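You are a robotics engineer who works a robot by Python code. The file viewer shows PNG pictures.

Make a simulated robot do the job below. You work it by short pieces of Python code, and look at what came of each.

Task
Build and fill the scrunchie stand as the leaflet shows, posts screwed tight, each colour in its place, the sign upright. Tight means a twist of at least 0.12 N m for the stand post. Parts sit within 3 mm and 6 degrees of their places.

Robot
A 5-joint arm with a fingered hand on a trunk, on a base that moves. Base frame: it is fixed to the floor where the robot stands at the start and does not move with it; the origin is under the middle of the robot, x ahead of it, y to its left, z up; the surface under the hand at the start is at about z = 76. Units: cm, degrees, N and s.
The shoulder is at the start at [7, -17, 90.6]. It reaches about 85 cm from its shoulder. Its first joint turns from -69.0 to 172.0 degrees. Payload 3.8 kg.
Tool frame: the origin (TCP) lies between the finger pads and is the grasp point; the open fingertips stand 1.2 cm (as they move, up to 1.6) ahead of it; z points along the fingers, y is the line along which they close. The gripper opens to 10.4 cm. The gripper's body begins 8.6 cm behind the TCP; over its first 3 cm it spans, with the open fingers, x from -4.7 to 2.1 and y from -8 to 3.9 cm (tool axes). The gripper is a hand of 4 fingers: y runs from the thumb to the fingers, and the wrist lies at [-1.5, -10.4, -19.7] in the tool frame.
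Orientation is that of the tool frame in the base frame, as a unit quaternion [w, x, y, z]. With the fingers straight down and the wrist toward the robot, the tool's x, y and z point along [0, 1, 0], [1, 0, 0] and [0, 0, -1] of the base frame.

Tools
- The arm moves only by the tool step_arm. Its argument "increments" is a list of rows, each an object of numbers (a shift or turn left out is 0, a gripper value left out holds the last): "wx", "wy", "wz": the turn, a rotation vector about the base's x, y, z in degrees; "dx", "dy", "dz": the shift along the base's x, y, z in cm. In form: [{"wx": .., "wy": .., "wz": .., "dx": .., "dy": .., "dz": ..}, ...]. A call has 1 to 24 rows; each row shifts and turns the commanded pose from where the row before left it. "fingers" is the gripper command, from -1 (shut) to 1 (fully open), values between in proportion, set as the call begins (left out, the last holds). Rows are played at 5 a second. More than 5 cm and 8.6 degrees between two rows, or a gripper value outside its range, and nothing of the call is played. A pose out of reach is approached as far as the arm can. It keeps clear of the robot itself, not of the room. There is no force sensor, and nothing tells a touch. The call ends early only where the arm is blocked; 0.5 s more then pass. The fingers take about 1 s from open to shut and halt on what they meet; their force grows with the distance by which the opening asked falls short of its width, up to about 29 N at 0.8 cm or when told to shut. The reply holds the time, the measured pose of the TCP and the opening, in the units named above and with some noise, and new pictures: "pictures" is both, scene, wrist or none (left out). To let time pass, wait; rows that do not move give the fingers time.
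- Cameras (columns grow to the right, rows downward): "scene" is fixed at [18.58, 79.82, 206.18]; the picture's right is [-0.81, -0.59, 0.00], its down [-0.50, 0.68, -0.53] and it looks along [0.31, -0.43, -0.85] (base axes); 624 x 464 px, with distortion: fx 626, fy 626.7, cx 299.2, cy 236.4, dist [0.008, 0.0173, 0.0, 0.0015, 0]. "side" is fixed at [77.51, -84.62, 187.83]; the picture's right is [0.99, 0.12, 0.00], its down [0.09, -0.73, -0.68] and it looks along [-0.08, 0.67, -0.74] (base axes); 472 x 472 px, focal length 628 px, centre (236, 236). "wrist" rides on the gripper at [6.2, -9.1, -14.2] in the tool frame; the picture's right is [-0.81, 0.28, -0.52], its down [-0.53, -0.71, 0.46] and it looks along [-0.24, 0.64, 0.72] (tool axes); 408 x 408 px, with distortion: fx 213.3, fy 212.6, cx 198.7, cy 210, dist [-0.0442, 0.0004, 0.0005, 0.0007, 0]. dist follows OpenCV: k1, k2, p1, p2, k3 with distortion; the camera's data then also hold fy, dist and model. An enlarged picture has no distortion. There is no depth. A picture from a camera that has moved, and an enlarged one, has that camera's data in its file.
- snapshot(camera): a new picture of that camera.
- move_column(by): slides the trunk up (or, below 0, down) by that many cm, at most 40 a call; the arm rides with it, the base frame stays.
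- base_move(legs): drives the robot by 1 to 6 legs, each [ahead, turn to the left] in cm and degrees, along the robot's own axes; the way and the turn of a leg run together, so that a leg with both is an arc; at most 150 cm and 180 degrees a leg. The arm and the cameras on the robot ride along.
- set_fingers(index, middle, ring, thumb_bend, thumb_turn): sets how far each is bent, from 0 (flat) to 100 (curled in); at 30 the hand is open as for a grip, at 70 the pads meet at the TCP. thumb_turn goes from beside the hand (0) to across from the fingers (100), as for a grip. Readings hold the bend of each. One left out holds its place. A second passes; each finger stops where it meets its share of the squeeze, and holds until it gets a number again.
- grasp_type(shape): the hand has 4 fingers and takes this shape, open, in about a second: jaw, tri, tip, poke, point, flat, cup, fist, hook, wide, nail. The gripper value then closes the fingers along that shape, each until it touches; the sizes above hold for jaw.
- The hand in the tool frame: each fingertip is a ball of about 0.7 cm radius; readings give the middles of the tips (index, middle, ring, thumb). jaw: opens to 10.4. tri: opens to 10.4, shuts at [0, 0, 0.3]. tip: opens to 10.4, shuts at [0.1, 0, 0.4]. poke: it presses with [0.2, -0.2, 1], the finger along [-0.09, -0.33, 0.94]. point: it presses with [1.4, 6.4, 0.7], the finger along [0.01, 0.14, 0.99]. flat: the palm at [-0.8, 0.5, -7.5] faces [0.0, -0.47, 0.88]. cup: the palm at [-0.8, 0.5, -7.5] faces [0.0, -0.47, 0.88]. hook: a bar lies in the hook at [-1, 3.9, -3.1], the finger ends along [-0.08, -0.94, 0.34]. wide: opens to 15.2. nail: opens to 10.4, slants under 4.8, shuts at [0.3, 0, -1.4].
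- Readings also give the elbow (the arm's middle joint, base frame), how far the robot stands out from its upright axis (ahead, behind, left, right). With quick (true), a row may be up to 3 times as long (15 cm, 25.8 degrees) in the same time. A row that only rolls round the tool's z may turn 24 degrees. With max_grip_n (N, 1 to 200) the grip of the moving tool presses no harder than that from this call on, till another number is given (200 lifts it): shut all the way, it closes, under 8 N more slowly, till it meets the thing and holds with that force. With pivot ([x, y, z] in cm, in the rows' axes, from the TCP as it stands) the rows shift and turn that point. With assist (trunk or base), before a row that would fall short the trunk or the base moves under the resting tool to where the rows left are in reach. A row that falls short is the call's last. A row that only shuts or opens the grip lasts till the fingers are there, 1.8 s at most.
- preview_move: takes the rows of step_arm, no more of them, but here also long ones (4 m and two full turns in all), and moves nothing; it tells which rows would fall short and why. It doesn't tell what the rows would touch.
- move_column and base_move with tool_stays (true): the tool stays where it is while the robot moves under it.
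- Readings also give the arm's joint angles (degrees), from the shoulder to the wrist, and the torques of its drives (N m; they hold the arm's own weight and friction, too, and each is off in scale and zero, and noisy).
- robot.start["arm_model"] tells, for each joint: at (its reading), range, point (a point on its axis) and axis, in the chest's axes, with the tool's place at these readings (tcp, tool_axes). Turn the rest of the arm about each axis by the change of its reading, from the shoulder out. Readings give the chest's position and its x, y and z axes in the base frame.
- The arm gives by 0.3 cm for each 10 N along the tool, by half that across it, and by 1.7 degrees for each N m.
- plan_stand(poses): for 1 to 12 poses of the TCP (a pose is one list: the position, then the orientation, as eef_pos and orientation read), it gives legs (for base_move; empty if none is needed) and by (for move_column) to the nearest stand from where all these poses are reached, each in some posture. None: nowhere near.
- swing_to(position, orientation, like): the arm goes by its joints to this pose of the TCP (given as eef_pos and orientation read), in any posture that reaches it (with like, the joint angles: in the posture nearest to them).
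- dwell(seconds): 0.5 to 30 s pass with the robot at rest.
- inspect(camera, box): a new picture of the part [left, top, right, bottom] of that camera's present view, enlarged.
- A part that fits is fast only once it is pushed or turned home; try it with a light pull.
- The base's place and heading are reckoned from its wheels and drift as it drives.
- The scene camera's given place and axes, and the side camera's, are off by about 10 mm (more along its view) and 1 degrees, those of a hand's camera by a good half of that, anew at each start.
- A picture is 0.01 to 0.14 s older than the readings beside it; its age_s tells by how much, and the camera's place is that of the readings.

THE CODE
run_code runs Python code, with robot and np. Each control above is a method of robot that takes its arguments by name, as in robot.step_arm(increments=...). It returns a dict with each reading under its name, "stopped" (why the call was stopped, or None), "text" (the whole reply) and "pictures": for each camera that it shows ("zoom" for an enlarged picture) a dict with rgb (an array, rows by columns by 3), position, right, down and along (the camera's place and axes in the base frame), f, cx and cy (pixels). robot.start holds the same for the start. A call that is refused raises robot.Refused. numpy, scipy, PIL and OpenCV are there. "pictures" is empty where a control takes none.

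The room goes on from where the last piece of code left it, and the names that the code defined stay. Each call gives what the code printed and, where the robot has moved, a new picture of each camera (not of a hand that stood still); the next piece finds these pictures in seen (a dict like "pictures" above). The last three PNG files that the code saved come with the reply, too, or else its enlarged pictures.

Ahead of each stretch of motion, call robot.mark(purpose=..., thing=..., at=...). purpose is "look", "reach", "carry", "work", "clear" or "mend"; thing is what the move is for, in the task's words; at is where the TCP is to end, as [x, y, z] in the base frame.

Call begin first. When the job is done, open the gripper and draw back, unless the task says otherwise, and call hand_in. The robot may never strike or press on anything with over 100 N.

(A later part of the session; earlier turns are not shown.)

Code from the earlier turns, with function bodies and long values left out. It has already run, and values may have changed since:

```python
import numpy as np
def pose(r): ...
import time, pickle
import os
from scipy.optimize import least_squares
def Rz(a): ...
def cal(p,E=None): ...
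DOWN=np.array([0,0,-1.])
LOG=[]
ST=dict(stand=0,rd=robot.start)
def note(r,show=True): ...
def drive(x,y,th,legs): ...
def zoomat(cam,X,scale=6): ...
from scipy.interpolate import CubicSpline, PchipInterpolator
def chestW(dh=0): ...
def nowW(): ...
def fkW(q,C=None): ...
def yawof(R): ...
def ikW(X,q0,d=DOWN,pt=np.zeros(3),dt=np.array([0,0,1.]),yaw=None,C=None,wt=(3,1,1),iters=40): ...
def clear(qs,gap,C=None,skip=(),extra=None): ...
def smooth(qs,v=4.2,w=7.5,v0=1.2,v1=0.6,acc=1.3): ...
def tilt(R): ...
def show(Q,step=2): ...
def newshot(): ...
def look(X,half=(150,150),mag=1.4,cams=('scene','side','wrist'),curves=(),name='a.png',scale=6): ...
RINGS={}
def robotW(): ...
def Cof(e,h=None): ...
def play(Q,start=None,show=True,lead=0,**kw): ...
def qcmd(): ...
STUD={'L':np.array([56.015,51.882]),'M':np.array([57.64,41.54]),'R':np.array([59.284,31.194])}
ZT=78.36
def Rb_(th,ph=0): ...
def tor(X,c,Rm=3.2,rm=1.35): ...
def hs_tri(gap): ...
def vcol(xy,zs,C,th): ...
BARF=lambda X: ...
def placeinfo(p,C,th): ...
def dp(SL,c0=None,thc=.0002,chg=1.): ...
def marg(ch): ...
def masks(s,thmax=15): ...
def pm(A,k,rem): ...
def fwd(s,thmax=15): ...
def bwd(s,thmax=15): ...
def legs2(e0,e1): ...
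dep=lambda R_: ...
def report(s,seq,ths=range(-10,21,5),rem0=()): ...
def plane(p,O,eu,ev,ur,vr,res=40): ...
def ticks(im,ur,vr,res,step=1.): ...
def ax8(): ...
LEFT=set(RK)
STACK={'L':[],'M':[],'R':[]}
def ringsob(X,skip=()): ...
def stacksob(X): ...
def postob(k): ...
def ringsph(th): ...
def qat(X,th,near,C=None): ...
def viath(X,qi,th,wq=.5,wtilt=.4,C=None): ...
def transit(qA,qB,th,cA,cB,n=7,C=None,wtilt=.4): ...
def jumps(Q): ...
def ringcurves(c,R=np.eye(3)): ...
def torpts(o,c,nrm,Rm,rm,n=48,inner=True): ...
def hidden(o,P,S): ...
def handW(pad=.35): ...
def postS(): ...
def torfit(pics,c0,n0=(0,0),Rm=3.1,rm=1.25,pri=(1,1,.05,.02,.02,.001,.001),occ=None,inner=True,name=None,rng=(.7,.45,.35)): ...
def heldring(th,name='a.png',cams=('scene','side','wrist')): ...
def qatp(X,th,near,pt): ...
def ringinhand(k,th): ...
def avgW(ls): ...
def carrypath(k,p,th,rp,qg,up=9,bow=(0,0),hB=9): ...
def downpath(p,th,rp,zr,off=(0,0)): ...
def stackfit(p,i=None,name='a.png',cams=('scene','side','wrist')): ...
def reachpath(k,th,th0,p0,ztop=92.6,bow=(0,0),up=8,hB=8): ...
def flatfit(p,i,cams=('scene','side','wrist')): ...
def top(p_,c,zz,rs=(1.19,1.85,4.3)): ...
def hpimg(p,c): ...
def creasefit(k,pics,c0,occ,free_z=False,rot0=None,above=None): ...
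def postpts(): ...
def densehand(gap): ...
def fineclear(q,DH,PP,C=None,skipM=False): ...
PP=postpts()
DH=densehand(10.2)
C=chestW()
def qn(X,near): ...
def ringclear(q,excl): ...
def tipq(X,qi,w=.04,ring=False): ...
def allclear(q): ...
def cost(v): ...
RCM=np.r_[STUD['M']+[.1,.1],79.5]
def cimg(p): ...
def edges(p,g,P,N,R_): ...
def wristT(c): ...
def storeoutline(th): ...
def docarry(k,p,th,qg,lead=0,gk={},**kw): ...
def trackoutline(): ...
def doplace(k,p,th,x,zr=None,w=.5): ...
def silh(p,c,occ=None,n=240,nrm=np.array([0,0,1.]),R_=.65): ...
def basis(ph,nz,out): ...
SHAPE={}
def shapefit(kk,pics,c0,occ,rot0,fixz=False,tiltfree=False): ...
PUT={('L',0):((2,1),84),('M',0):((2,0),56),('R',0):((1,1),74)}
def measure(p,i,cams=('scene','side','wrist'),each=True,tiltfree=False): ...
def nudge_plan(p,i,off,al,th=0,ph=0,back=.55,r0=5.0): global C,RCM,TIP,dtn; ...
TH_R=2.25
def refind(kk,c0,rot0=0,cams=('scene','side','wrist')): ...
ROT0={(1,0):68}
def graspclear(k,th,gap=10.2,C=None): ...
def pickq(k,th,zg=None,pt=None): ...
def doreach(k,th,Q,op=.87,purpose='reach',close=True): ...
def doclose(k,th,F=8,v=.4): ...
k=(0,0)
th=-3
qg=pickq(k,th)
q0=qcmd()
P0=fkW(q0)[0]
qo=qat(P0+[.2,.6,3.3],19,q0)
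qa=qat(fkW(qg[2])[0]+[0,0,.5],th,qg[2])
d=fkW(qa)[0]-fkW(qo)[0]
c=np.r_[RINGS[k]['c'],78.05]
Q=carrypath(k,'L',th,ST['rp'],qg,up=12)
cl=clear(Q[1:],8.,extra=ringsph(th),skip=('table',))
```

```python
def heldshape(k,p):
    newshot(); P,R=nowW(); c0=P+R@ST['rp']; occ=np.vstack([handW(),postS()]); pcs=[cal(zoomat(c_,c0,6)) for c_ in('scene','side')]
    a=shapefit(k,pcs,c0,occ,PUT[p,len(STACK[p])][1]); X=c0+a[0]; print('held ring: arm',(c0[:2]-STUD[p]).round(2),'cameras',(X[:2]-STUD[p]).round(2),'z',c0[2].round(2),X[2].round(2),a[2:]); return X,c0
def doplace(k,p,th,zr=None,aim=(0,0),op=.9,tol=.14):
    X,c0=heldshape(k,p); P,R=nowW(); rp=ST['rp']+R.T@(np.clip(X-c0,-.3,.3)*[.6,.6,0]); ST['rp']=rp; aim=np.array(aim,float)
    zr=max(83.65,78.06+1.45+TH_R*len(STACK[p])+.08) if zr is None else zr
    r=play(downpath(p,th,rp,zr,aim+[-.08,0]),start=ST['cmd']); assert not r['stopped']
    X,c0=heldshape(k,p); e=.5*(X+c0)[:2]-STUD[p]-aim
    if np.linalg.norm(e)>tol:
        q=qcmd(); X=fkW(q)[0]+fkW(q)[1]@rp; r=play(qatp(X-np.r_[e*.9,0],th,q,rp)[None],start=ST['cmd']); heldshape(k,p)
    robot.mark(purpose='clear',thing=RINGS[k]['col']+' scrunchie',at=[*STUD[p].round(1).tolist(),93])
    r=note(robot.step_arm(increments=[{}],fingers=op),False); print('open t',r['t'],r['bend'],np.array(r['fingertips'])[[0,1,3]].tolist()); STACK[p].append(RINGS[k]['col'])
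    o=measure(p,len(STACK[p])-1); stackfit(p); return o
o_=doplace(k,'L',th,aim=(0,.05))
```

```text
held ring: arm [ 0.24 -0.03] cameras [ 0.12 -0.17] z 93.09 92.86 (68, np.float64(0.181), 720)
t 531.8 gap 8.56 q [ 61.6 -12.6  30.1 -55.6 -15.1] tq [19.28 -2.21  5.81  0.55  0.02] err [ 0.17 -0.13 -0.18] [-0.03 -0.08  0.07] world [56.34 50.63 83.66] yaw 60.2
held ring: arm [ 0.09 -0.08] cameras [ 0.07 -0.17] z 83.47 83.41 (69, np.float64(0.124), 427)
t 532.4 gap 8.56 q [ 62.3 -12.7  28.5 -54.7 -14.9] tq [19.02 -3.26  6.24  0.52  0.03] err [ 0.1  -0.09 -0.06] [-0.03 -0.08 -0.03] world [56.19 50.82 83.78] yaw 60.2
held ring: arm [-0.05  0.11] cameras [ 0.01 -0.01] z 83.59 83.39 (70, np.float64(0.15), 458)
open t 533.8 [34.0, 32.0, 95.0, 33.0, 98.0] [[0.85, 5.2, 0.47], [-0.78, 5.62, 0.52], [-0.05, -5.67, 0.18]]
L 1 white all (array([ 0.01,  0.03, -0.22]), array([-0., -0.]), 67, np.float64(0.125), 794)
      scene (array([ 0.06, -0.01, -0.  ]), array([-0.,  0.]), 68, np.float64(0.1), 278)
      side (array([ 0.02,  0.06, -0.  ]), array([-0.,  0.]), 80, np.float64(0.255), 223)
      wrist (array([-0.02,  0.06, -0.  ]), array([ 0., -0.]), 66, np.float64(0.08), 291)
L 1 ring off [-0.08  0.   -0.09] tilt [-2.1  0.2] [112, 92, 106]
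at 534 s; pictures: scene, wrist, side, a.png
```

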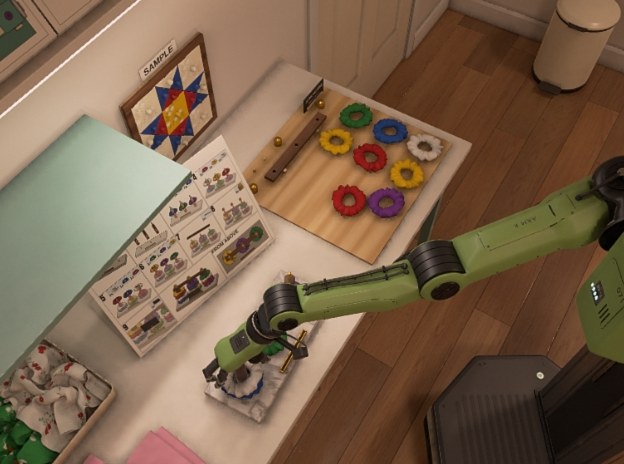

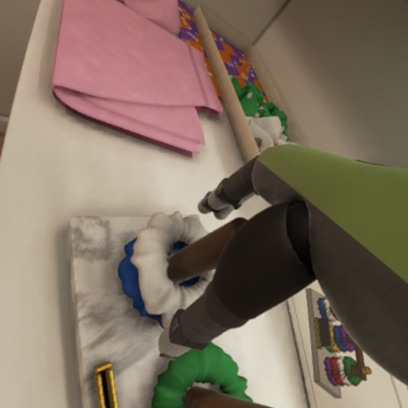

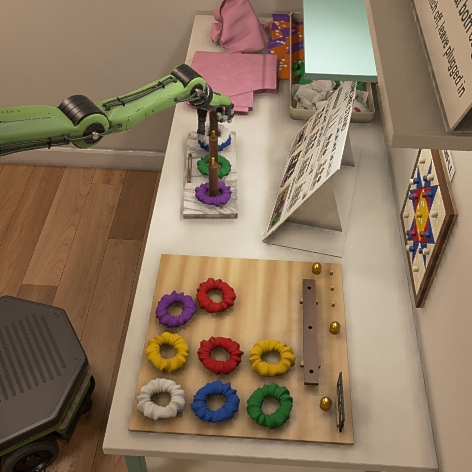

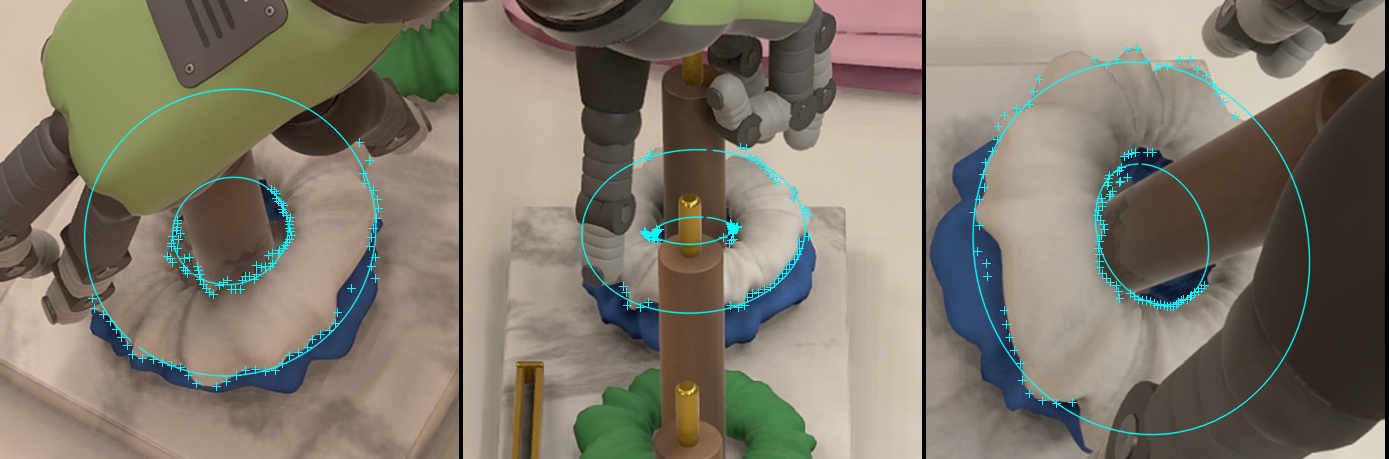

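```python
TH_R=2.1
def reachpath(k,th,th0,p0,ztop=92.4,bow=(0,0),up=7,hB=8,pt=None):
    ST['tgt']=k; qg=pickq(k,th,pt=pt); q=qcmd(); qs=[q]; P=fkW(q)[0]
    for z_ in np.linspace(P[2],ztop,3)[1:]: q=qat([P[0],P[1],z_],th0,q); qs.append(q)
    qa=qat(fkW(qg[2])[0]+[0,0,1.2],th,qg[2]); d=fkW(qa)[0]-fkW(q)[0]
    qs+=transit(q,qa,.5*(th+th0),np.array([0,0,up])+d*[.1,.2,0],np.array([bow[0],bow[1],hB])-d*[.25,.15,0],wtilt=.3)+[qa]+qg[::-1]
    Q=smooth(qs,v=4.7,w=8.2,v0=1.4,v1=.6); n0=int(np.argmax([fkW(u)[0][2]>ztop-.5 for u in Q]))
    c1,c2=clear(Q[n0:],10.2,skip=('table',)),clear(Q[:n0+1],10.2,skip=('table',p0)); print('reach',len(Q),c1,c2,jumps(Q))
    assert min(c1.get(n,(9,))[0] for n in('L','M','R','leaflet','leafsup'))>1.4; return Q,qg
k=(1,0); th=0; print(graspclear(k,th)); Q,qg=reachpath(k,th,-3,'L'); doreach(k,th,Q,op=1.0); yp=yawof(nowW()[1]); refind(k,RINGS[k]['c'],68)
newshot(); c=np.r_[RINGS[k]['c'],78.05]; look(c,half=(230,230),mag=1.,curves=ringcurves(c))
```

```text
(-29, {})
reach 19 {'M': (4.0, 3, 0), 'L': (3.1, 1, 0), 'R': (4.6, 5, 4), 'rings': (2.9, 16, 10), 'board': (0.4, 16, 0)} {'M': (4.7, 0, 11), 'stacks': (2.8, 0, 10), 'slot': (6.0, 0, 10)} (array([ 4.8,  4.7,  8.5, 10.8,  7.1]), np.float64(5.0))
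t 538.6 gap 9.83 q [ 14.6  33.5  93.5 -92.   62.6] tq [ 9.89  9.07  4.98  0.1  -0.02] err [ 0.09 -0.08 -0.02] [-0.01  0.26 -0.13] world [64.3  -0.86 78.28] yaw -29.6
[[0.83, 5.66, 0.36], [-0.89, 5.93, 0.39], [-0.04, -6.05, 0.12]] [31.0, 30.0, 95.0, 33.0, 98.0]
closed t 539.8 8.3 [37.0, 39.0, 98.0, 39.0, 99.0] [[0.9, 4.99, 0.39], [-0.79, 4.83, 0.42], [-2.46, -0.68, -5.99], [-0.03, -4.68, 0.33]]
in hand [0.01 0.15 0.23]
(1, 0) [64.37 -0.84] [33, 55] (array([-0.06, -0.01,  0.  ]), array([-0.,  0.]), 68, np.float64(0.112), 270) moved [ 0.11 -0.07]
at 540 s; pictures: scene, wrist, side, a.png
```

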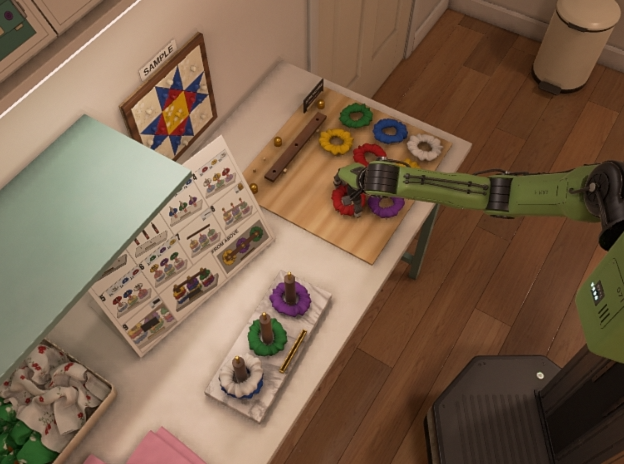

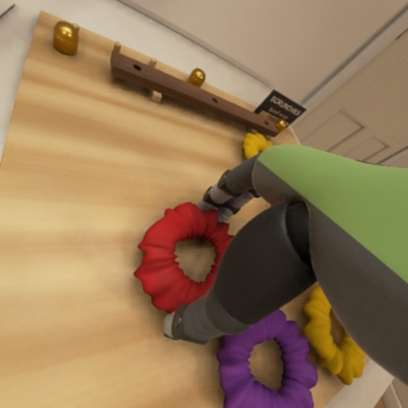

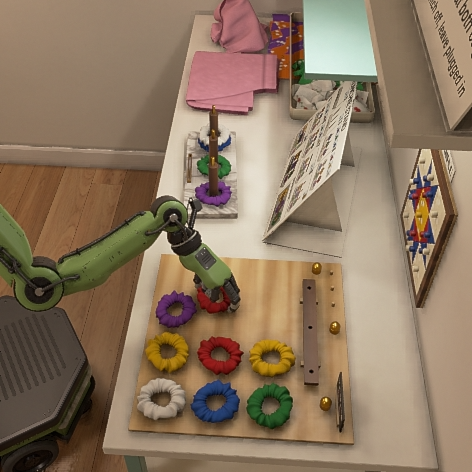

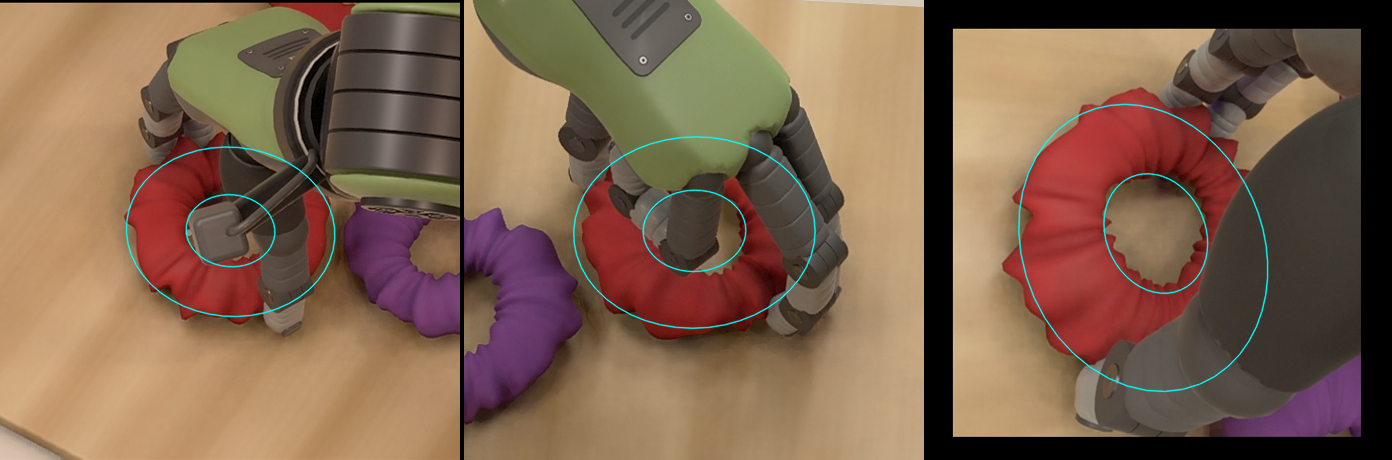

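```python
def carryplace(k,p,th,qg,yp,up=9,hB=9,bow=(0,0),aim=(0,0),op=.92,tol=.15,off=(-.08,.05)):
    rp=ST['rp']; storeoutline(th); aim=np.array(aim,float); T=STUD[p]+aim+off
    zr=max(83.68,78.06+1.51+TH_R*len(STACK[p])+.03)
    q=max(placeinfo(p,chestW(),th),key=marg)[-1][1]; qd=[]
    for z_ in np.linspace(93.1,zr,5): q=qatp([*T,z_],th,q,rp); qd.append(q)
    A=fkW(qg[2])[0]; d=fkW(qd[0])[0]-A
    qs=qg+transit(qg[2],qd[0],th,np.array([bow[0],bow[1],up])+d*[.25,.15,0],np.array([0,0,hB])-d*[.1,.2,0],wtilt=.8)+[qd[0]]
    Q1=smooth(qs,v=4.8,w=8.3,v0=1.1,v1=1.6,acc=1.6); Q=np.vstack([Q1,smooth(qd,v=3.2,v0=1.8,v1=.7)])
    cl=clear(Q1[1:],8.,extra=ringsph(th),skip=('table',)); print('carry',len(Q),cl,jumps(Q),clear(Q[len(Q1):],10.2,skip=('table',p,'stacks')))
    assert min(cl.get(n,(9,))[0] for n in('L','M','R','leaflet','leafsup'))>1.4
    robot.mark(purpose='carry',thing=RINGS[k]['col']+' scrunchie',at=[*STUD[p].round(1).tolist(),round(zr+.2,1)])
    r=play(Q,start=ST['cmd']); assert not r['stopped']; f=np.array(r['fingertips']); print(r['bend'],f[[0,1,3]].tolist()); assert f[:2,1].min()-f[3,1]>9.15
    LEFT.discard(k); ST['tgt']=None; PUT[p,len(STACK[p])]=(k,yawof(nowW()[1])-yp+ROT0.get(k,0))
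    ST['rp'],ST['rn']=trackoutline(); rp=ST['rp']; X,c0=heldshape(k,p); e=(.6*X+.4*c0)[:2]-STUD[p]-aim
    if np.linalg.norm(e)>tol:
        q=qcmd(); X=fkW(q)[0]+fkW(q)[1]@rp; r=play(qatp(X-np.r_[e*.85,0],th,q,rp)[None],start=ST['cmd']); heldshape(k,p)
    robot.mark(purpose='clear',thing=RINGS[k]['col']+' scrunchie',at=[*STUD[p].round(1).tolist(),93])
    r=note(robot.step_arm(increments=[{}],fingers=op),False); print('open t',r['t'],r['bend'],np.array(r['fingertips'])[[0,1,3]].tolist()); STACK[p].append(RINGS[k]['col'])
    o=measure(p,len(STACK[p])-1); stackfit(p); return o
o_=carryplace(k,'R',th,qg,yp,up=11)
```

```text
carry 17 {'rings': (3.0, 0, 30), 'board': (4.7, 0, 25), 'R': (2.1, 10, 34), 'M': (5.9, 10, 22)} (array([3.9, 4.6, 4.4, 5.6, 7.9]), np.float64(5.0)) {'marble': (4.5, 4, 4)}
t 543.7 gap 8.26 q [ 33.5   2.2  86.8 -83.7   3.1] tq [15.41  0.17  5.44  0.63  0.14] err [-0.02 -0.19 -0.13] [-0.25  0.27 -0.28] world [58.96 29.83 83.78] yaw 33.2
[37.0, 39.0, 100.0, 39.0, 99.0] [[0.89, 4.88, 0.45], [-0.79, 4.63, 0.38], [-0.03, -4.68, 0.33]]
moved in hand [-0.01 -0.06 -0.02] turned [0.3 0.1 0.4] 279 / 312
held ring: arm [-0.15 -0.18] cameras [-0.16 -0.11] z 83.57 83.64 (131, np.float64(0.094), 577)
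t 544.4 gap 8.26 q [ 33.9   2.3  86.2 -83.5   3.1] tq [15.11  0.41  5.68  0.62  0.01] err [ 0.02 -0.14  0.02] [-0.25  0.27 -0.33] world [59.13 30.   83.93] yaw 33.2
held ring: arm [ 0.03 -0.01] cameras [ 0.05 -0.02] z 83.72 83.74 (131, np.float64(0.093), 581)
open t 545.7 [32.0, 31.0, 96.0, 33.0, 97.0] [[0.92, 5.66, 0.33], [-0.83, 5.59, 0.39], [0.0, -5.84, 0.17]]
R 1 red all (array([ 0.04, -0.03,  0.04]), array([0., 0.]), 134, np.float64(0.111), 1003)
      scene (array([ 0.05, -0.08, -0.  ]), array([-0., -0.]), 132, np.float64(0.114), 368)
      side (array([ 0.09,  0.02, -0.  ]), array([0., 0.]), 134, np.float64(0.095), 369)
      wrist (array([-0.05, -0.03, -0.  ]), array([-0.,  0.]), 134, np.float64(0.092), 275)
R 1 ring off [ 0.04 -0.08  0.07] tilt [-2.3 -0.4] [132, 142, 106]
at 546 s; pictures: scene, wrist, side, b.png, a.png
```

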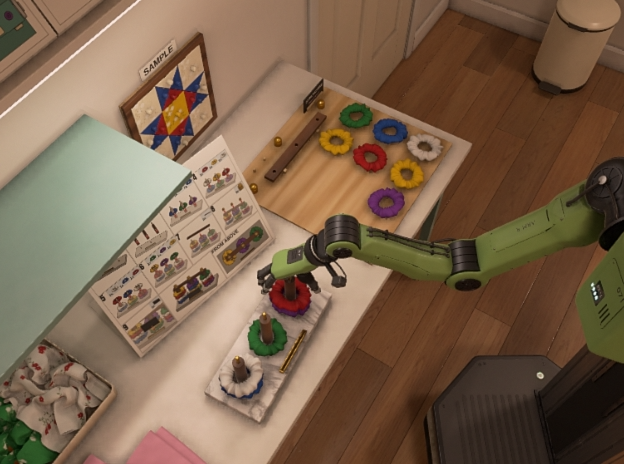

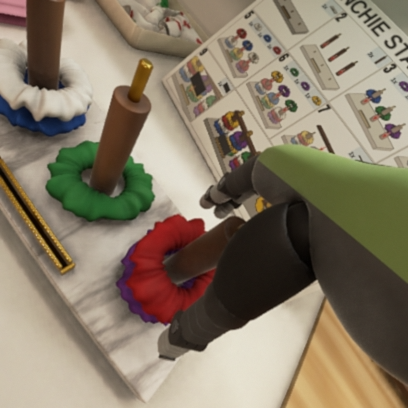

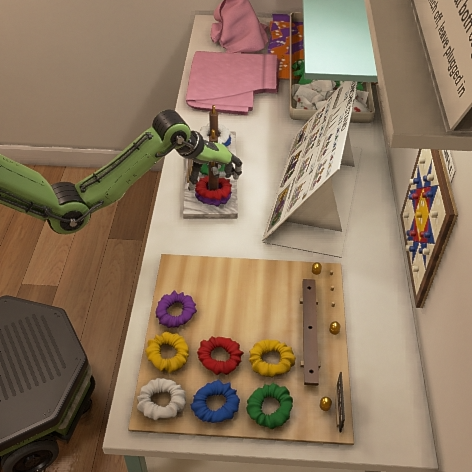

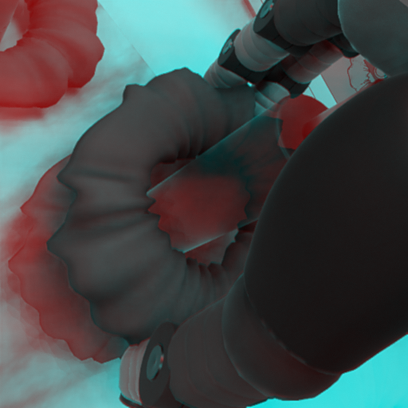

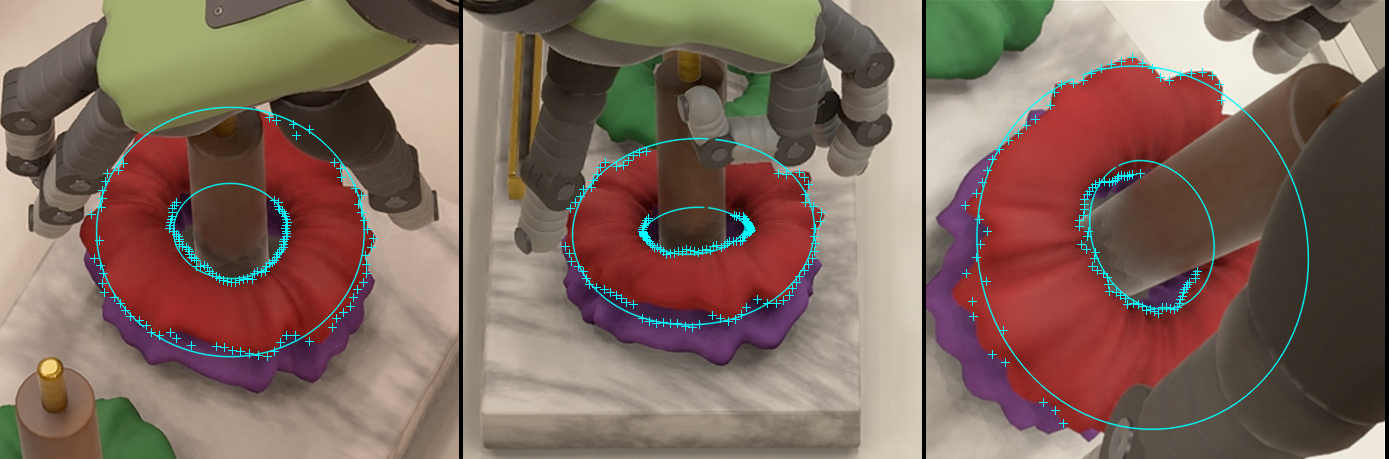

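```python
k=(2,2); th=0; print(graspclear(k,th)); Q,qg=reachpath(k,th,0,'R'); doreach(k,th,Q,op=1.0); yp=yawof(nowW()[1])
o_=carryplace(k,'M',th,qg,yp,up=9,off=(-.02,.1))
```

```text
(-44, {})
reach 18 {'R': (4.7, 0, 0), 'bar': (1.2, 15, 1), 'rings': (1.2, 15, 4), 'board': (0.4, 15, 4), 'caps': (5.9, 15, 1)} {'stacks': (2.8, 0, 4)} (array([3.4, 4.8, 6.1, 7.4, 5.9]), np.float64(5.0))
t 549.9 gap 10.39 q [ 39.8  41.3  41.6 -68.   57.9] tq [12.18 10.07  4.97  0.21  0.18] err [-0.1   0.03 -0.04] [ 0.12  0.3  -0.1 ] world [ 77.58 -14.82  78.26] yaw -44.3
[[0.88, 5.91, 0.34], [-0.85, 5.93, 0.43], [-0.05, -6.05, 0.19]] [30.0, 30.0, 95.0, 30.0, 97.0]
closed t 551.2 8.01 [39.0, 39.0, 99.0, 40.0, 99.0] [[0.91, 4.64, 0.41], [-0.71, 4.72, 0.38], [-2.54, -0.74, -6.08], [0.09, -4.74, 0.35]]
in hand [0.07 0.   0.19]
carry 22 {'rings': (3.2, 0, 29), 'bar': (3.9, 0, 21), 'board': (4.4, 0, 21), 'R': (3.5, 12, 29), 'M': (2.0, 14, 22), 'L': (5.9, 15, 21)} (array([2.1, 4.6, 9.2, 8.8, 6.1]), np.float64(7.4)) {'L': (5.0, 4, 2), 'R': (5.5, 4, 15), 'marble': (4.5, 4, 0), 'slot': (3.8, 4, 10)}
t 556.0 gap 8.11 q [ 43.8  -6.1  67.  -74.3  -7.9] tq [16.9  -1.72  6.09  0.67  0.01] err [ 0.18 -0.18 -0.04] [-0.23 -0.28  0.17] world [57.9  40.3  83.83] yaw 47.6
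[39.0, 39.0, 100.0, 39.0, 99.0] [[0.87, 4.6, 0.44], [-0.71, 4.72, 0.38], [-0.13, -4.7, 0.28]]
moved in hand [-0.03 -0.02 -0.03] turned [ 0.2  0.6 -0.6] 273 / 314
held ring: arm [ 0.16 -0.12] cameras [0.03 0.06] z 83.66 83.67 (94, np.float64(0.149), 513)
open t 557.4 [32.0, 32.0, 96.0, 31.0, 97.0] [[0.95, 5.48, 0.47], [-0.81, 5.63, 0.34], [-0.1, -5.78, 0.24]]
M 1 yellow all (array([ 0.21, -0.15,  0.1 ]), array([0., 0.]), 93, np.float64(0.126), 846)
      scene (array([ 0.24, -0.11, -0.  ]), array([ 0., -0.]), 94, np.float64(0.12), 315)
      side (array([ 0.1 , -0.11, -0.  ]), array([0., 0.]), 93, np.float64(0.205), 255)
      wrist (array([ 0.21, -0.17, -0.  ]), array([-0.,  0.]), 94, np.float64(0.094), 282)
M 1 ring off [ 0.21 -0.05 -0.04] tilt [1.8 1.7] [128, 101, 101]
at 557 s; pictures: scene, wrist, side, b.png, a.png
```

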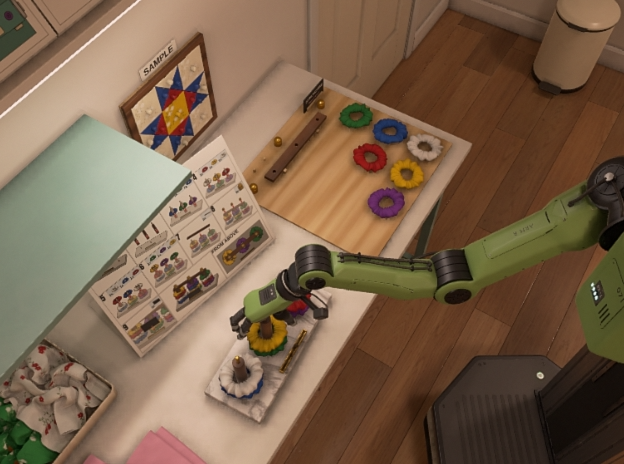

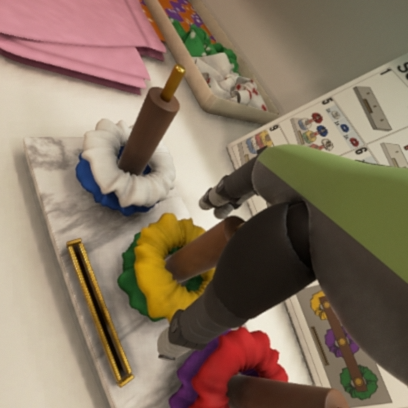

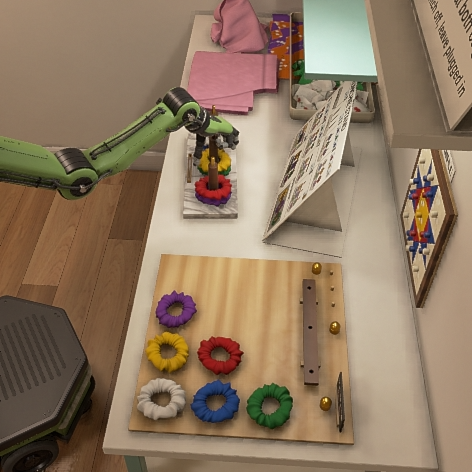

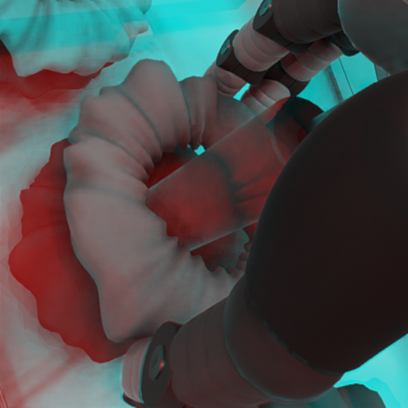

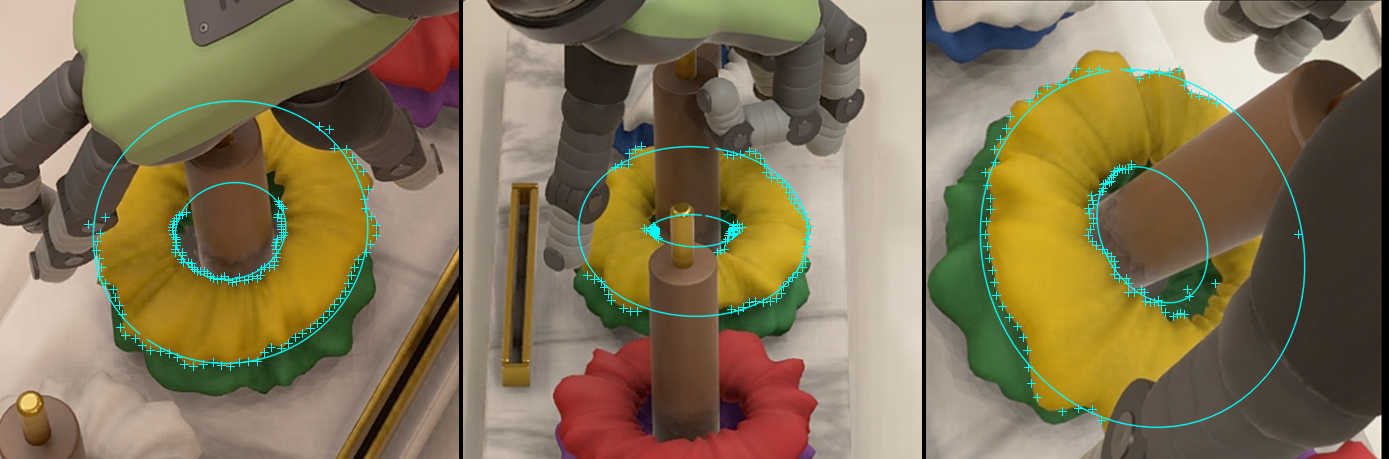

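```python
OFFS={}
def allclear(q):
    P,R=fkW(q); X=P+DH[:,:3]@R.T; d=fineclear(q,DH,PP,C)
    o=min((tor(X,np.r_[STUD[p],ZT+TH_R*(i+.5)],3.1,1.2)-DH[:,3]).min() for p in 'LMR' for i in range(len(STACK[p])) if not(p==NP and i==len(STACK[p])-1))
    return np.array([d[0],d[1],min(d[2]+.4,o+.7),(tor(X,RCM,3.1,1.1)-DH[:,3]).min()+.5])
NP='M'; C=chestW(); RCM=np.r_[STUD['M']+[.21,-.13],81.55]; TIP=np.array(ST['rd']['fingertips'][0]); DH=densehand(9.8); q0=qcmd()
for al in(-45,-32,-20):
    u=np.array([np.cos(np.radians(al)),np.sin(np.radians(al)),0]); Xb=RCM+4.9*u+[0,0,.1]
    for qi in([62,-2,33,-80,18.],[50,-3,55,-80,10.],q0):
        qb=tipq(Xb,np.array(qi)); print(al,qb.round(),allclear(qb).round(2),round(tilt(fkW(qb)[1])),round(yawof(fkW(qb)[1])))
```

```text
-45 [ 68.  -1.  25. -84. -56.] [0.7  0.63 1.82 0.2 ] 32 89
-45 [ 52.  -2.  57. -88. -72.] [0.2  0.72 1.8  0.04] 35 98
-45 [ 57.  -1.  47. -94.  -1.] [1.32 1.32 1.96 0.64] 27 39
-32 [ 65.  -1.  32. -90.  17.] [2.1  1.56 2.   0.73] 31 22
-32 [ 58.  -1.  45. -91.   3.] [1.73 1.33 2.   0.7 ] 25 35
-32 [ 57.  -1.  47. -91.  -2.] [1.33 1.32 1.99 0.68] 24 40
-20 [ 64.  -2.  32. -88.  17.] [2.74 1.57 2.02 0.74] 29 23
-20 [ 58.  -1.  45. -88.   2.] [1.76 1.33 2.02 0.72] 23 36
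-20 [ 57.  -1.  47. -88.  -2.] [1.33 1.32 2.02 0.71] 22 40
at 557 s; pictures: none, as the robot has not moved
```

```python
al=-32; u=np.array([np.cos(np.radians(al)),np.sin(np.radians(al)),0]); Xb=RCM+4.85*u+[0,0,.1]
qb=tipq(Xb,np.array([59,-1,43,-91,5.])); qb0=tipq(Xb+.6*u,qb,.15); qb1=tipq(Xb+.7*u+[0,0,1.8],qb0,.15)
def optpath(qa,qb,n=3,want=1.3,init=(3,0,3,-5,0.),first=None):
    W0=np.array([qa+(qb-qa)*s for s in np.linspace(0,1,n+2)[1:-1]]); ss=np.linspace(0,n+1,5*(n+1)+1); a0=allclear(qa); wt=np.minimum(want,a0[None]+ss[1:-1,None]*2.)
    def cost(v):
        W=np.vstack([qa,W0+v.reshape(n,5),qb]); Qd=PchipInterpolator(np.arange(n+2),W)(ss)
        return np.r_[np.concatenate([np.maximum(0,w_-allclear(q)) for q,w_ in zip(Qd[1:-1],wt)])*6,np.diff(W,2,axis=0).ravel()*.15,v*.03]
    so=least_squares(cost,np.tile(init,n),max_nfev=20); return list(W0+so.x.reshape(n,5))
W=optpath(q0,qb1); Qn=smooth([q0]+W+[qb1,qb0],v=3,w=6,v0=1,v1=.8); show(Qn,1); print(np.round([allclear(q) for q in Qn],1).T); print(np.round([fkW(q)[0]+fkW(q)[1]@TIP for q in Qn],1).tolist(),clear(Qn,10.2,skip=('L','M','R','stacks','marble','slot')))
```

```text
8 [[58.5, 40.2, 85.0, 2.3], [59.2, 39.4, 85.9, 6.5], [59.5, 38.2, 86.2, 11.2], [59.6, 37.0, 86.2, 16.0], [59.5, 35.6, 86.2, 20.7], [59.3, 34.4, 86.4, 24.7], [59.1, 33.9, 85.4, 26.0], [59.1, 34.0, 84.4, 25.6]]
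[[1.8 2.7 3.4 3.  2.5 2.2 1.8 1.5]
 [0.6 1.6 2.  2.5 3.2 3.3 2.4 1.4]
 [4.4 4.8 4.8 4.3 4.  3.9 3.1 2.4]
 [2.8 3.2 2.8 2.3 2.  2.1 1.5 1.2]]
[[61.6, 44.8, 84.3], [62.5, 43.8, 84.9], [62.9, 42.5, 84.7], [63.0, 40.9, 84.3], [62.9, 39.3, 83.9], [62.8, 37.8, 83.7], [62.5, 37.3, 82.6], [62.5, 37.4, 81.7]] {'table': (4.6, 7, 4)}
at 557 s; pictures: none, as the robot has not moved
```

```python
def tipmove(q,d): P,R=fkW(q); return ikW(P+R@TIP+d,q,DOWN,pt=TIP,dt=R.T@DOWN,wt=(5,1,1))[0]
qb15=tipmove(qb,-.12*u)
robot.mark(purpose='mend',thing='yellow scrunchie (centre it on the post)',at=fkW(qb15)[0].round(1).tolist())
r=play(np.vstack([Qn,smooth([qb0,qb15],v=.4,v0=.4,v1=.3)]),start=ST['cmd']); P,R=nowW(); print((P+R@TIP).round(2),Xb.round(2)); o_=measure('M',1)
```

```text
t 559.8 gap 9.77 q [ 59.2  -1.   42.7 -91.    4.6] tq [19.08 -0.87  6.19  0.03  0.05] err [-0.03 -0.16 -0.04] [-0.01  0.03 -0.01] world [58.5  34.19 84.41] yaw 34.0
[61.88 37.64 81.61] [62.01 37.73 81.65]
M 1 yellow all (array([ 0.13, -0.16,  0.21]), array([0., 0.]), 92, np.float64(0.127), 873)
      scene (array([ 0.18, -0.13, -0.  ]), array([0., 0.]), 93, np.float64(0.109), 366)
      side (array([-0.08, -0.15,  0.  ]), array([ 0., -0.]), 92, np.float64(0.229), 171)
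      wrist (array([ 0.1, -0.2, -0. ]), array([0., 0.]), 92, np.float64(0.095), 336)
at 560 s; pictures: scene, wrist, side, 986_zoom.png, 987_zoom.png, 988_zoom.png
```

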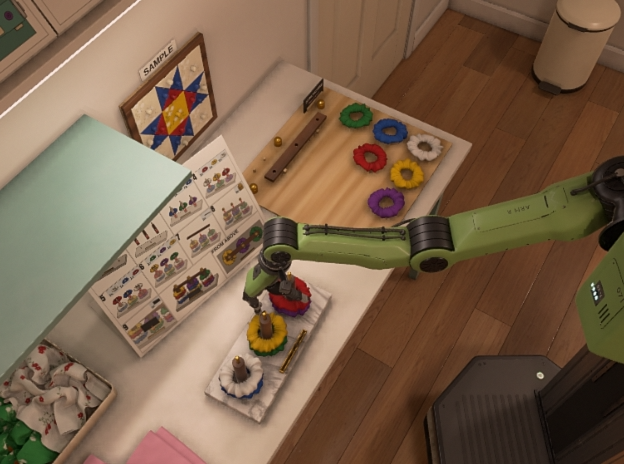

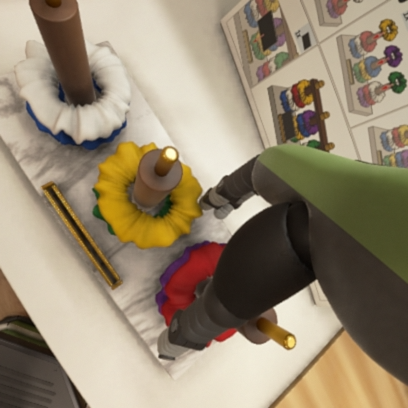

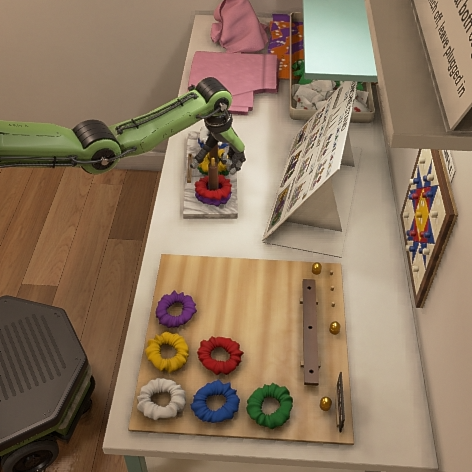

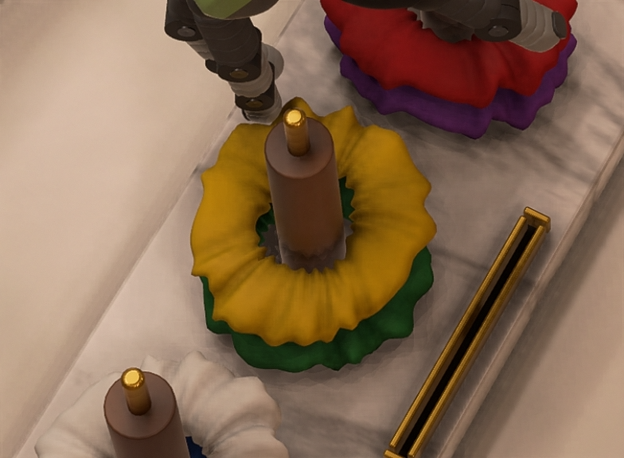

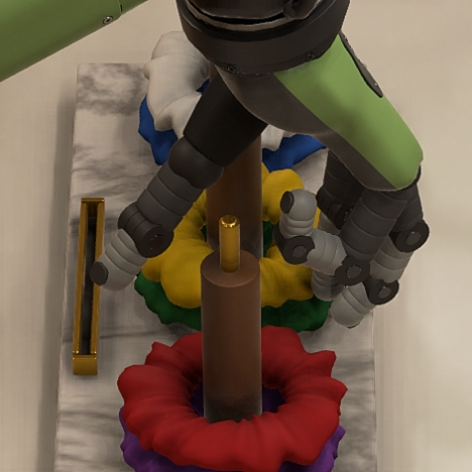

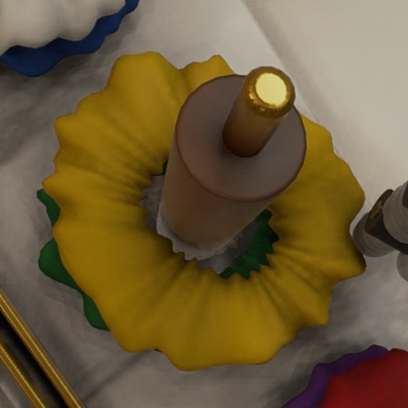

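```python
qq=[tipmove(qb15,np.array([-.19,.2,0])*s) for s in(.5,1)]
r=play(np.array(qq),start=ST['cmd']); P,R=nowW(); print((P+R@TIP).round(2)); o_=measure('M',1); o_=measure('M',0,cams=('scene',))
```

```text
t 560.4 gap 9.77 q [ 59.3  -1.2  42.5 -90.8   4.2] tq [18.98 -0.96  5.06  0.2   0.01] err [ 0.   -0.1  -0.04] [-0.04  0.03 -0.14] world [58.39 34.41 84.41] yaw 34.6
[61.73 37.89 81.61]
M 1 yellow all (array([-0.04,  0.02,  0.23]), array([-0.,  0.]), 92, np.float64(0.125), 860)
      scene (array([-0.03,  0.03, -0.  ]), array([0., 0.]), 93, np.float64(0.115), 380)
      side (array([-0.2 ,  0.06, -0.  ]), array([ 0., -0.]), 97, np.float64(0.329), 180)
      wrist (array([-0.06,  0.  , -0.  ]), array([0., 0.]), 92, np.float64(0.087), 337)
M 0 green all (array([ 0.65, -0.57, -0.13]), array([0., 0.]), 76, np.float64(0.213), 289)
      scene (array([ 0.16, -0.25,  0.  ]), array([-0.,  0.]), 107, np.float64(0.246), 262)
at 561 s; pictures: scene, wrist, side, 992_zoom.png, 993_zoom.png, 994_zoom.png
```

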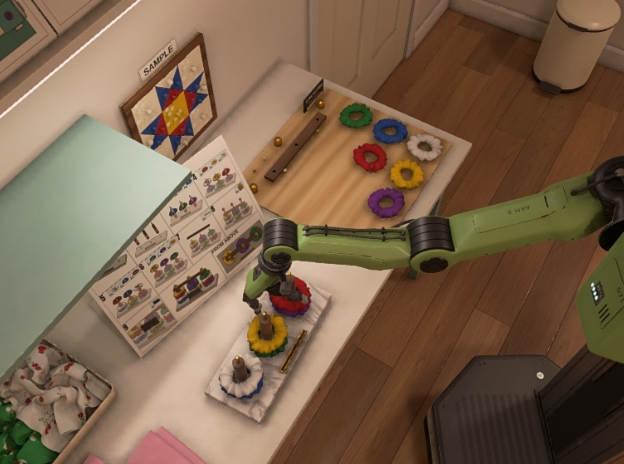

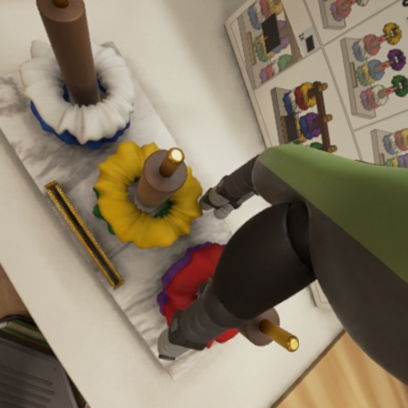

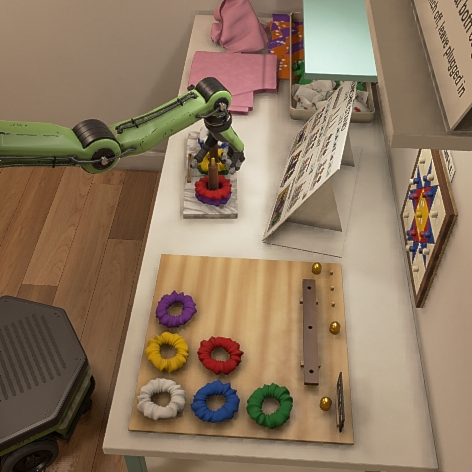

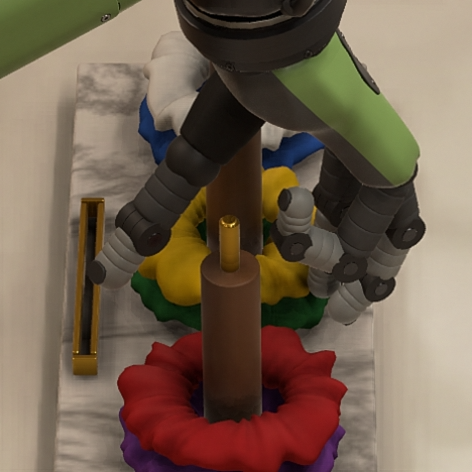

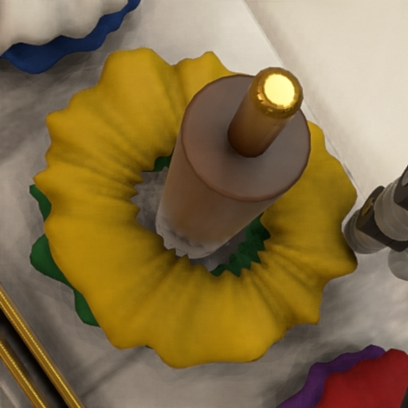

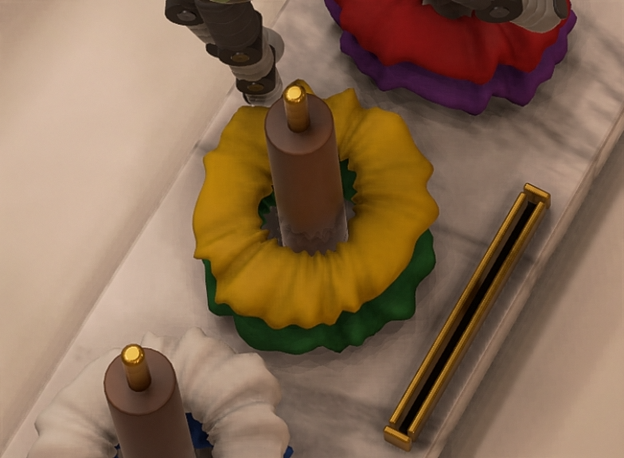

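```python
def upperS(p,i,pad=1.6):
    a=np.linspace(0,2*np.pi,33)[:-1]; S=[]
    for pp in 'LMR':
        for j in range(len(STACK[pp])):
            if (pp,j)!=(p,i) and (pp!=p or j>i): S.append(np.c_[STUD[pp][0]+3.07*np.cos(a),STUD[pp][1]+3.07*np.sin(a),0*a+ZT+TH_R*(j+.5),0*a+pad])
    return np.vstack(S)
ZOFF={}
def covered(p,i,cams=('scene','side','wrist'),dz=0):
    newshot(); kk,r0=PUT[p,i]; c0=np.r_[STUD[p],ZT+TH_R*(i+.5)+dz]; occ=np.vstack([handW(),postS(),upperS(p,i)]); pcs=[zoomat(c_,c0,6 if c_!='wrist' else 3) for c_ in cams]; pcs=[cal(p_) for p_ in pcs if p_ is not None]
    c=c0.copy(); 
    for it in range(3):
        D=[silh(pc,c,occ,R_=.6) for pc in pcs]; ph,N,s,out=[np.concatenate([d[n] for d in D]) for n in('ph','N','s','out')]; best=None
        for r_ in np.radians(r0+np.arange(-6,6.1,1)):
            y=s-basis(ph-r_,N[:,2],out)@SHAPE[kk]; w=np.ones(len(y)); J=N[:,:2]
            for j in range(5): d=np.linalg.solve(J.T@(J*w[:,None])+np.eye(2)*.3,J.T@(w*y)); e=y-J@d; w=1/(1+(e/.1)**2)
            sc=np.mean(np.log1p((e/.1)**2))
            if best is None or sc<best[0]: best=(sc,r_,d,1.48*np.median(abs(e)))
        c[:2]+=best[2]
    print(p,i,RINGS[kk]['col'],(c-c0)[:2].round(2),'rot',round(np.degrees(best[1])),round(best[3],2),[len(d['s']) for d in D]); return c-c0
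PUT['M',0]=((2,0),58); PUT['R',0]=((1,1),78); PUT['L',0]=((2,1),85)
for p in 'LMR': covered(p,0); covered(p,0,('scene',))
print(os.getcwd(),len(os.listdir('.')),sorted(os.listdir('.'))[-8:])
```

```text
L 0 blue [-0.06  0.11] rot 84 0.08 [82, 13, 53]
L 0 blue [-0.04  0.05] rot 86 0.06 [76]
M 0 green [-0.02  0.17] rot 59 0.08 [67, 39, 1]
M 0 green [-0.09  0.08] rot 59 0.07 [71]
R 0 purple [-0.07  0.13] rot 83 0.24 [75, 108, 40]
R 0 purple [ 0.26 -0.06] rot 75 0.13 [68]
/workdir/runs/start0 13 ['M_sd.jpg', 'M_wr.jpg', 'a.png', 'b.png', 'c.png', 'now.json', 'pics', 'printed.txt']
at 561 s; pictures: 1005_zoom.png, 1006_zoom.png, 1007_zoom.png
```

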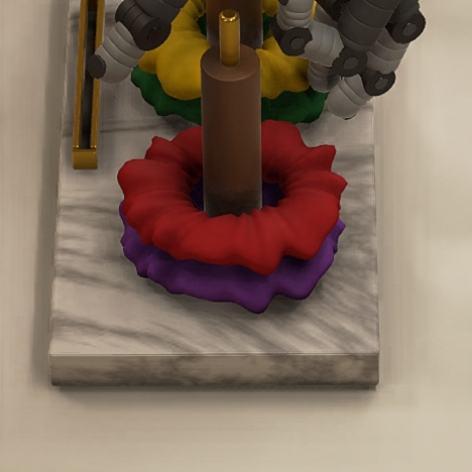

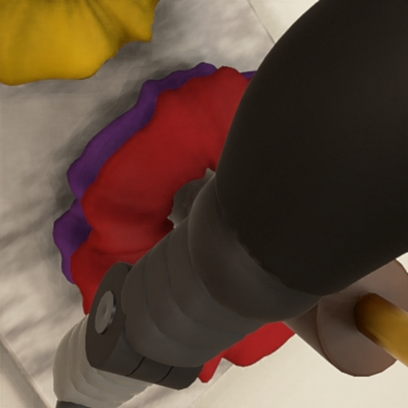

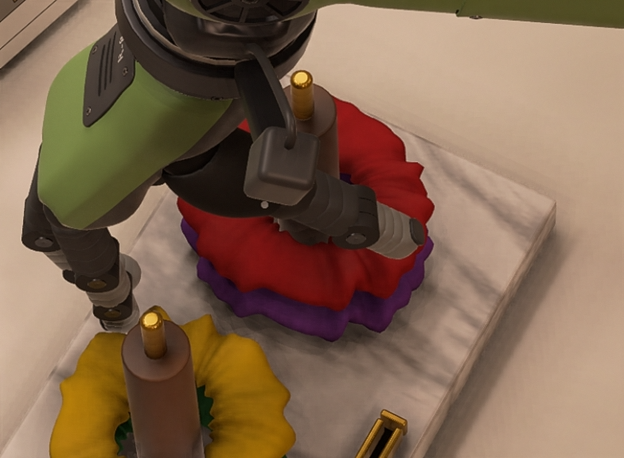

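```python
import itertools
THS2=[-3,0,3,6]; REM=[(1,3),(1,2),(0,3),(0,2),(0,1),(2,3)]; DEST=dict(zip(REM,'MLRLMR')); S99=hs_tri(9.9)
def info2(s):
    C=Cof(s[:3],s[3]); pk={}; pl={}
    for th in THS2:
        for k in REM:
            o=vcol(RINGS[k]['c'],[78.3,82.5],C,th)
            if o:
                ch=max(o,key=marg); X=np.r_[RINGS[k]['c'],78.3]+S99[:,:3]@(Rz(np.radians(ch[0][0]))@Rb_(th)).T
                if (BARF(X)-S99[:,3]).min()>.3: pk[k,th]=({kk for kk in REM if kk!=k and (tor(X,np.r_[RINGS[kk]['c'],78.],3.07,1.15)-S99[:,3]).min()<.2},marg(ch),ch[0][0])
        for p in 'LMR':
            o=placeinfo(p,C,th)
            if o: pl[p,th]=(max(marg(ch) for ch in o),o[0][0][0])
    return pk,pl
e0=robotW(); I2={}; t0=time.time()
SL=[(round(x,1),round(y,1),round(t,1),118.6) for a in(-4,0,4,8,12) for x,y,_ in[drive(*e0,[[a,0]])] for t in e0[2]+np.arange(-37.5,12.6,2.5)]
for s in SL: I2[s]=info2(s)
def plan2(SL,cur,fixed=None):
    D=np.array([[0 if a==b else 10+legs2(a,b)[0] for b in SL] for a in SL]); best=[]
    for o1 in itertools.permutations(REM[:3]):
        for o2 in itertools.permutations(REM[3:]):
            left=set(LEFT); c=np.array([0 if s==cur else 10+legs2(cur,s)[0] for s in SL]); tr=[]
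            for k in [k for k in o1+o2 if k in LEFT]:
                res=[]
                for th in THS2:
                    a=np.array([(.3*abs(th)+.5*max(0,8-I2[s][0][k,th][1])) if (k,th) in I2[s][0] and not I2[s][0][k,th][0]&left else 1e4 for s in SL]); b=np.array([.5*max(0,8-I2[s][1][DEST[k],th][0]) if (DEST[k],th) in I2[s][1] else 1e4 for s in SL])
                    M1=c[:,None]+D; i1=M1.argmin(0); c1=M1.min(0)+a; M2=c1[:,None]+D; i2=M2.argmin(0); res.append((M2.min(0)+b,i1,i2))
                cs=np.array([r_[0] for r_ in res]); ti=cs.argmin(0); c=cs.min(0); tr.append((k,ti,res)); left.discard(k)
            j=int(c.argmin()); tot=c[j]; seq=[]
            for k,ti,res in tr[::-1]: _,i1,i2=res[ti[j]]; jp=i2[j]; seq.append((k,DEST[k],THS2[ti[j]],SL[jp][:3],SL[j][:3] if j!=jp else None)); j=i1[jp]
            best.append((tot,seq[::-1]))
    best.sort(key=lambda b:b[0]); return best
cur=[s for s in SL if abs(s[0]-e0[0])<.1 and abs(s[2]-e0[2])<.1][0]; print(cur,time.time()-t0)
b=plan2(SL,cur)
for tot,seq in b[:3]: print(round(tot,1)); [print('   ',x[:3],np.array(x[3]),x[4] and np.array(x[4])) for x in seq]
```

```text
(np.float64(-3.1), np.float64(5.1), np.float64(37.0), 118.6) 14.592529296875
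49.1
    ((1, 3), 'M', 0) [-3.1  5.1 37. ] None
    ((1, 2), 'L', 0) [-3.1  5.1 37. ] None
    ((0, 3), 'R', 0) [-3.1  5.1 19.5] None
    ((0, 2), 'L', 3) [-3.1  5.1 19.5] [-3.1  5.1 34.5]
    ((0, 1), 'M', 0) [-3.1  5.1 32. ] None
    ((2, 3), 'R', 3) [-3.1  5.1 32. ] None
49.1
    ((1, 3), 'M', 0) [-3.1  5.1 37. ] None
    ((1, 2), 'L', 0) [-3.1  5.1 37. ] None
    ((0, 3), 'R', 0) [-3.1  5.1 19.5] None
    ((0, 2), 'L', 3) [-3.1  5.1 19.5] [-3.1  5.1 34.5]
    ((2, 3), 'R', 3) [-3.1  5.1 32. ] None
    ((0, 1), 'M', 0) [-3.1  5.1 32. ] None
50.9
    ((1, 3), 'M', 0) [-3.1  5.1 37. ] None
    ((1, 2), 'L', 0) [-3.1  5.1 37. ] None
    ((0, 3), 'R', 0) [-3.1  5.1 19.5] [-3.1  5.1 24.5]
    ((0, 1), 'M', 6) [-3.1  5.1 24.5] None
    ((0, 2), 'L', 0) [-3.1  5.1 24.5] [-3.1  5.1 37. ]
    ((2, 3), 'R', 3) [-3.1  5.1 37. ] None
at 561 s; pictures: none, as the robot has not moved
```

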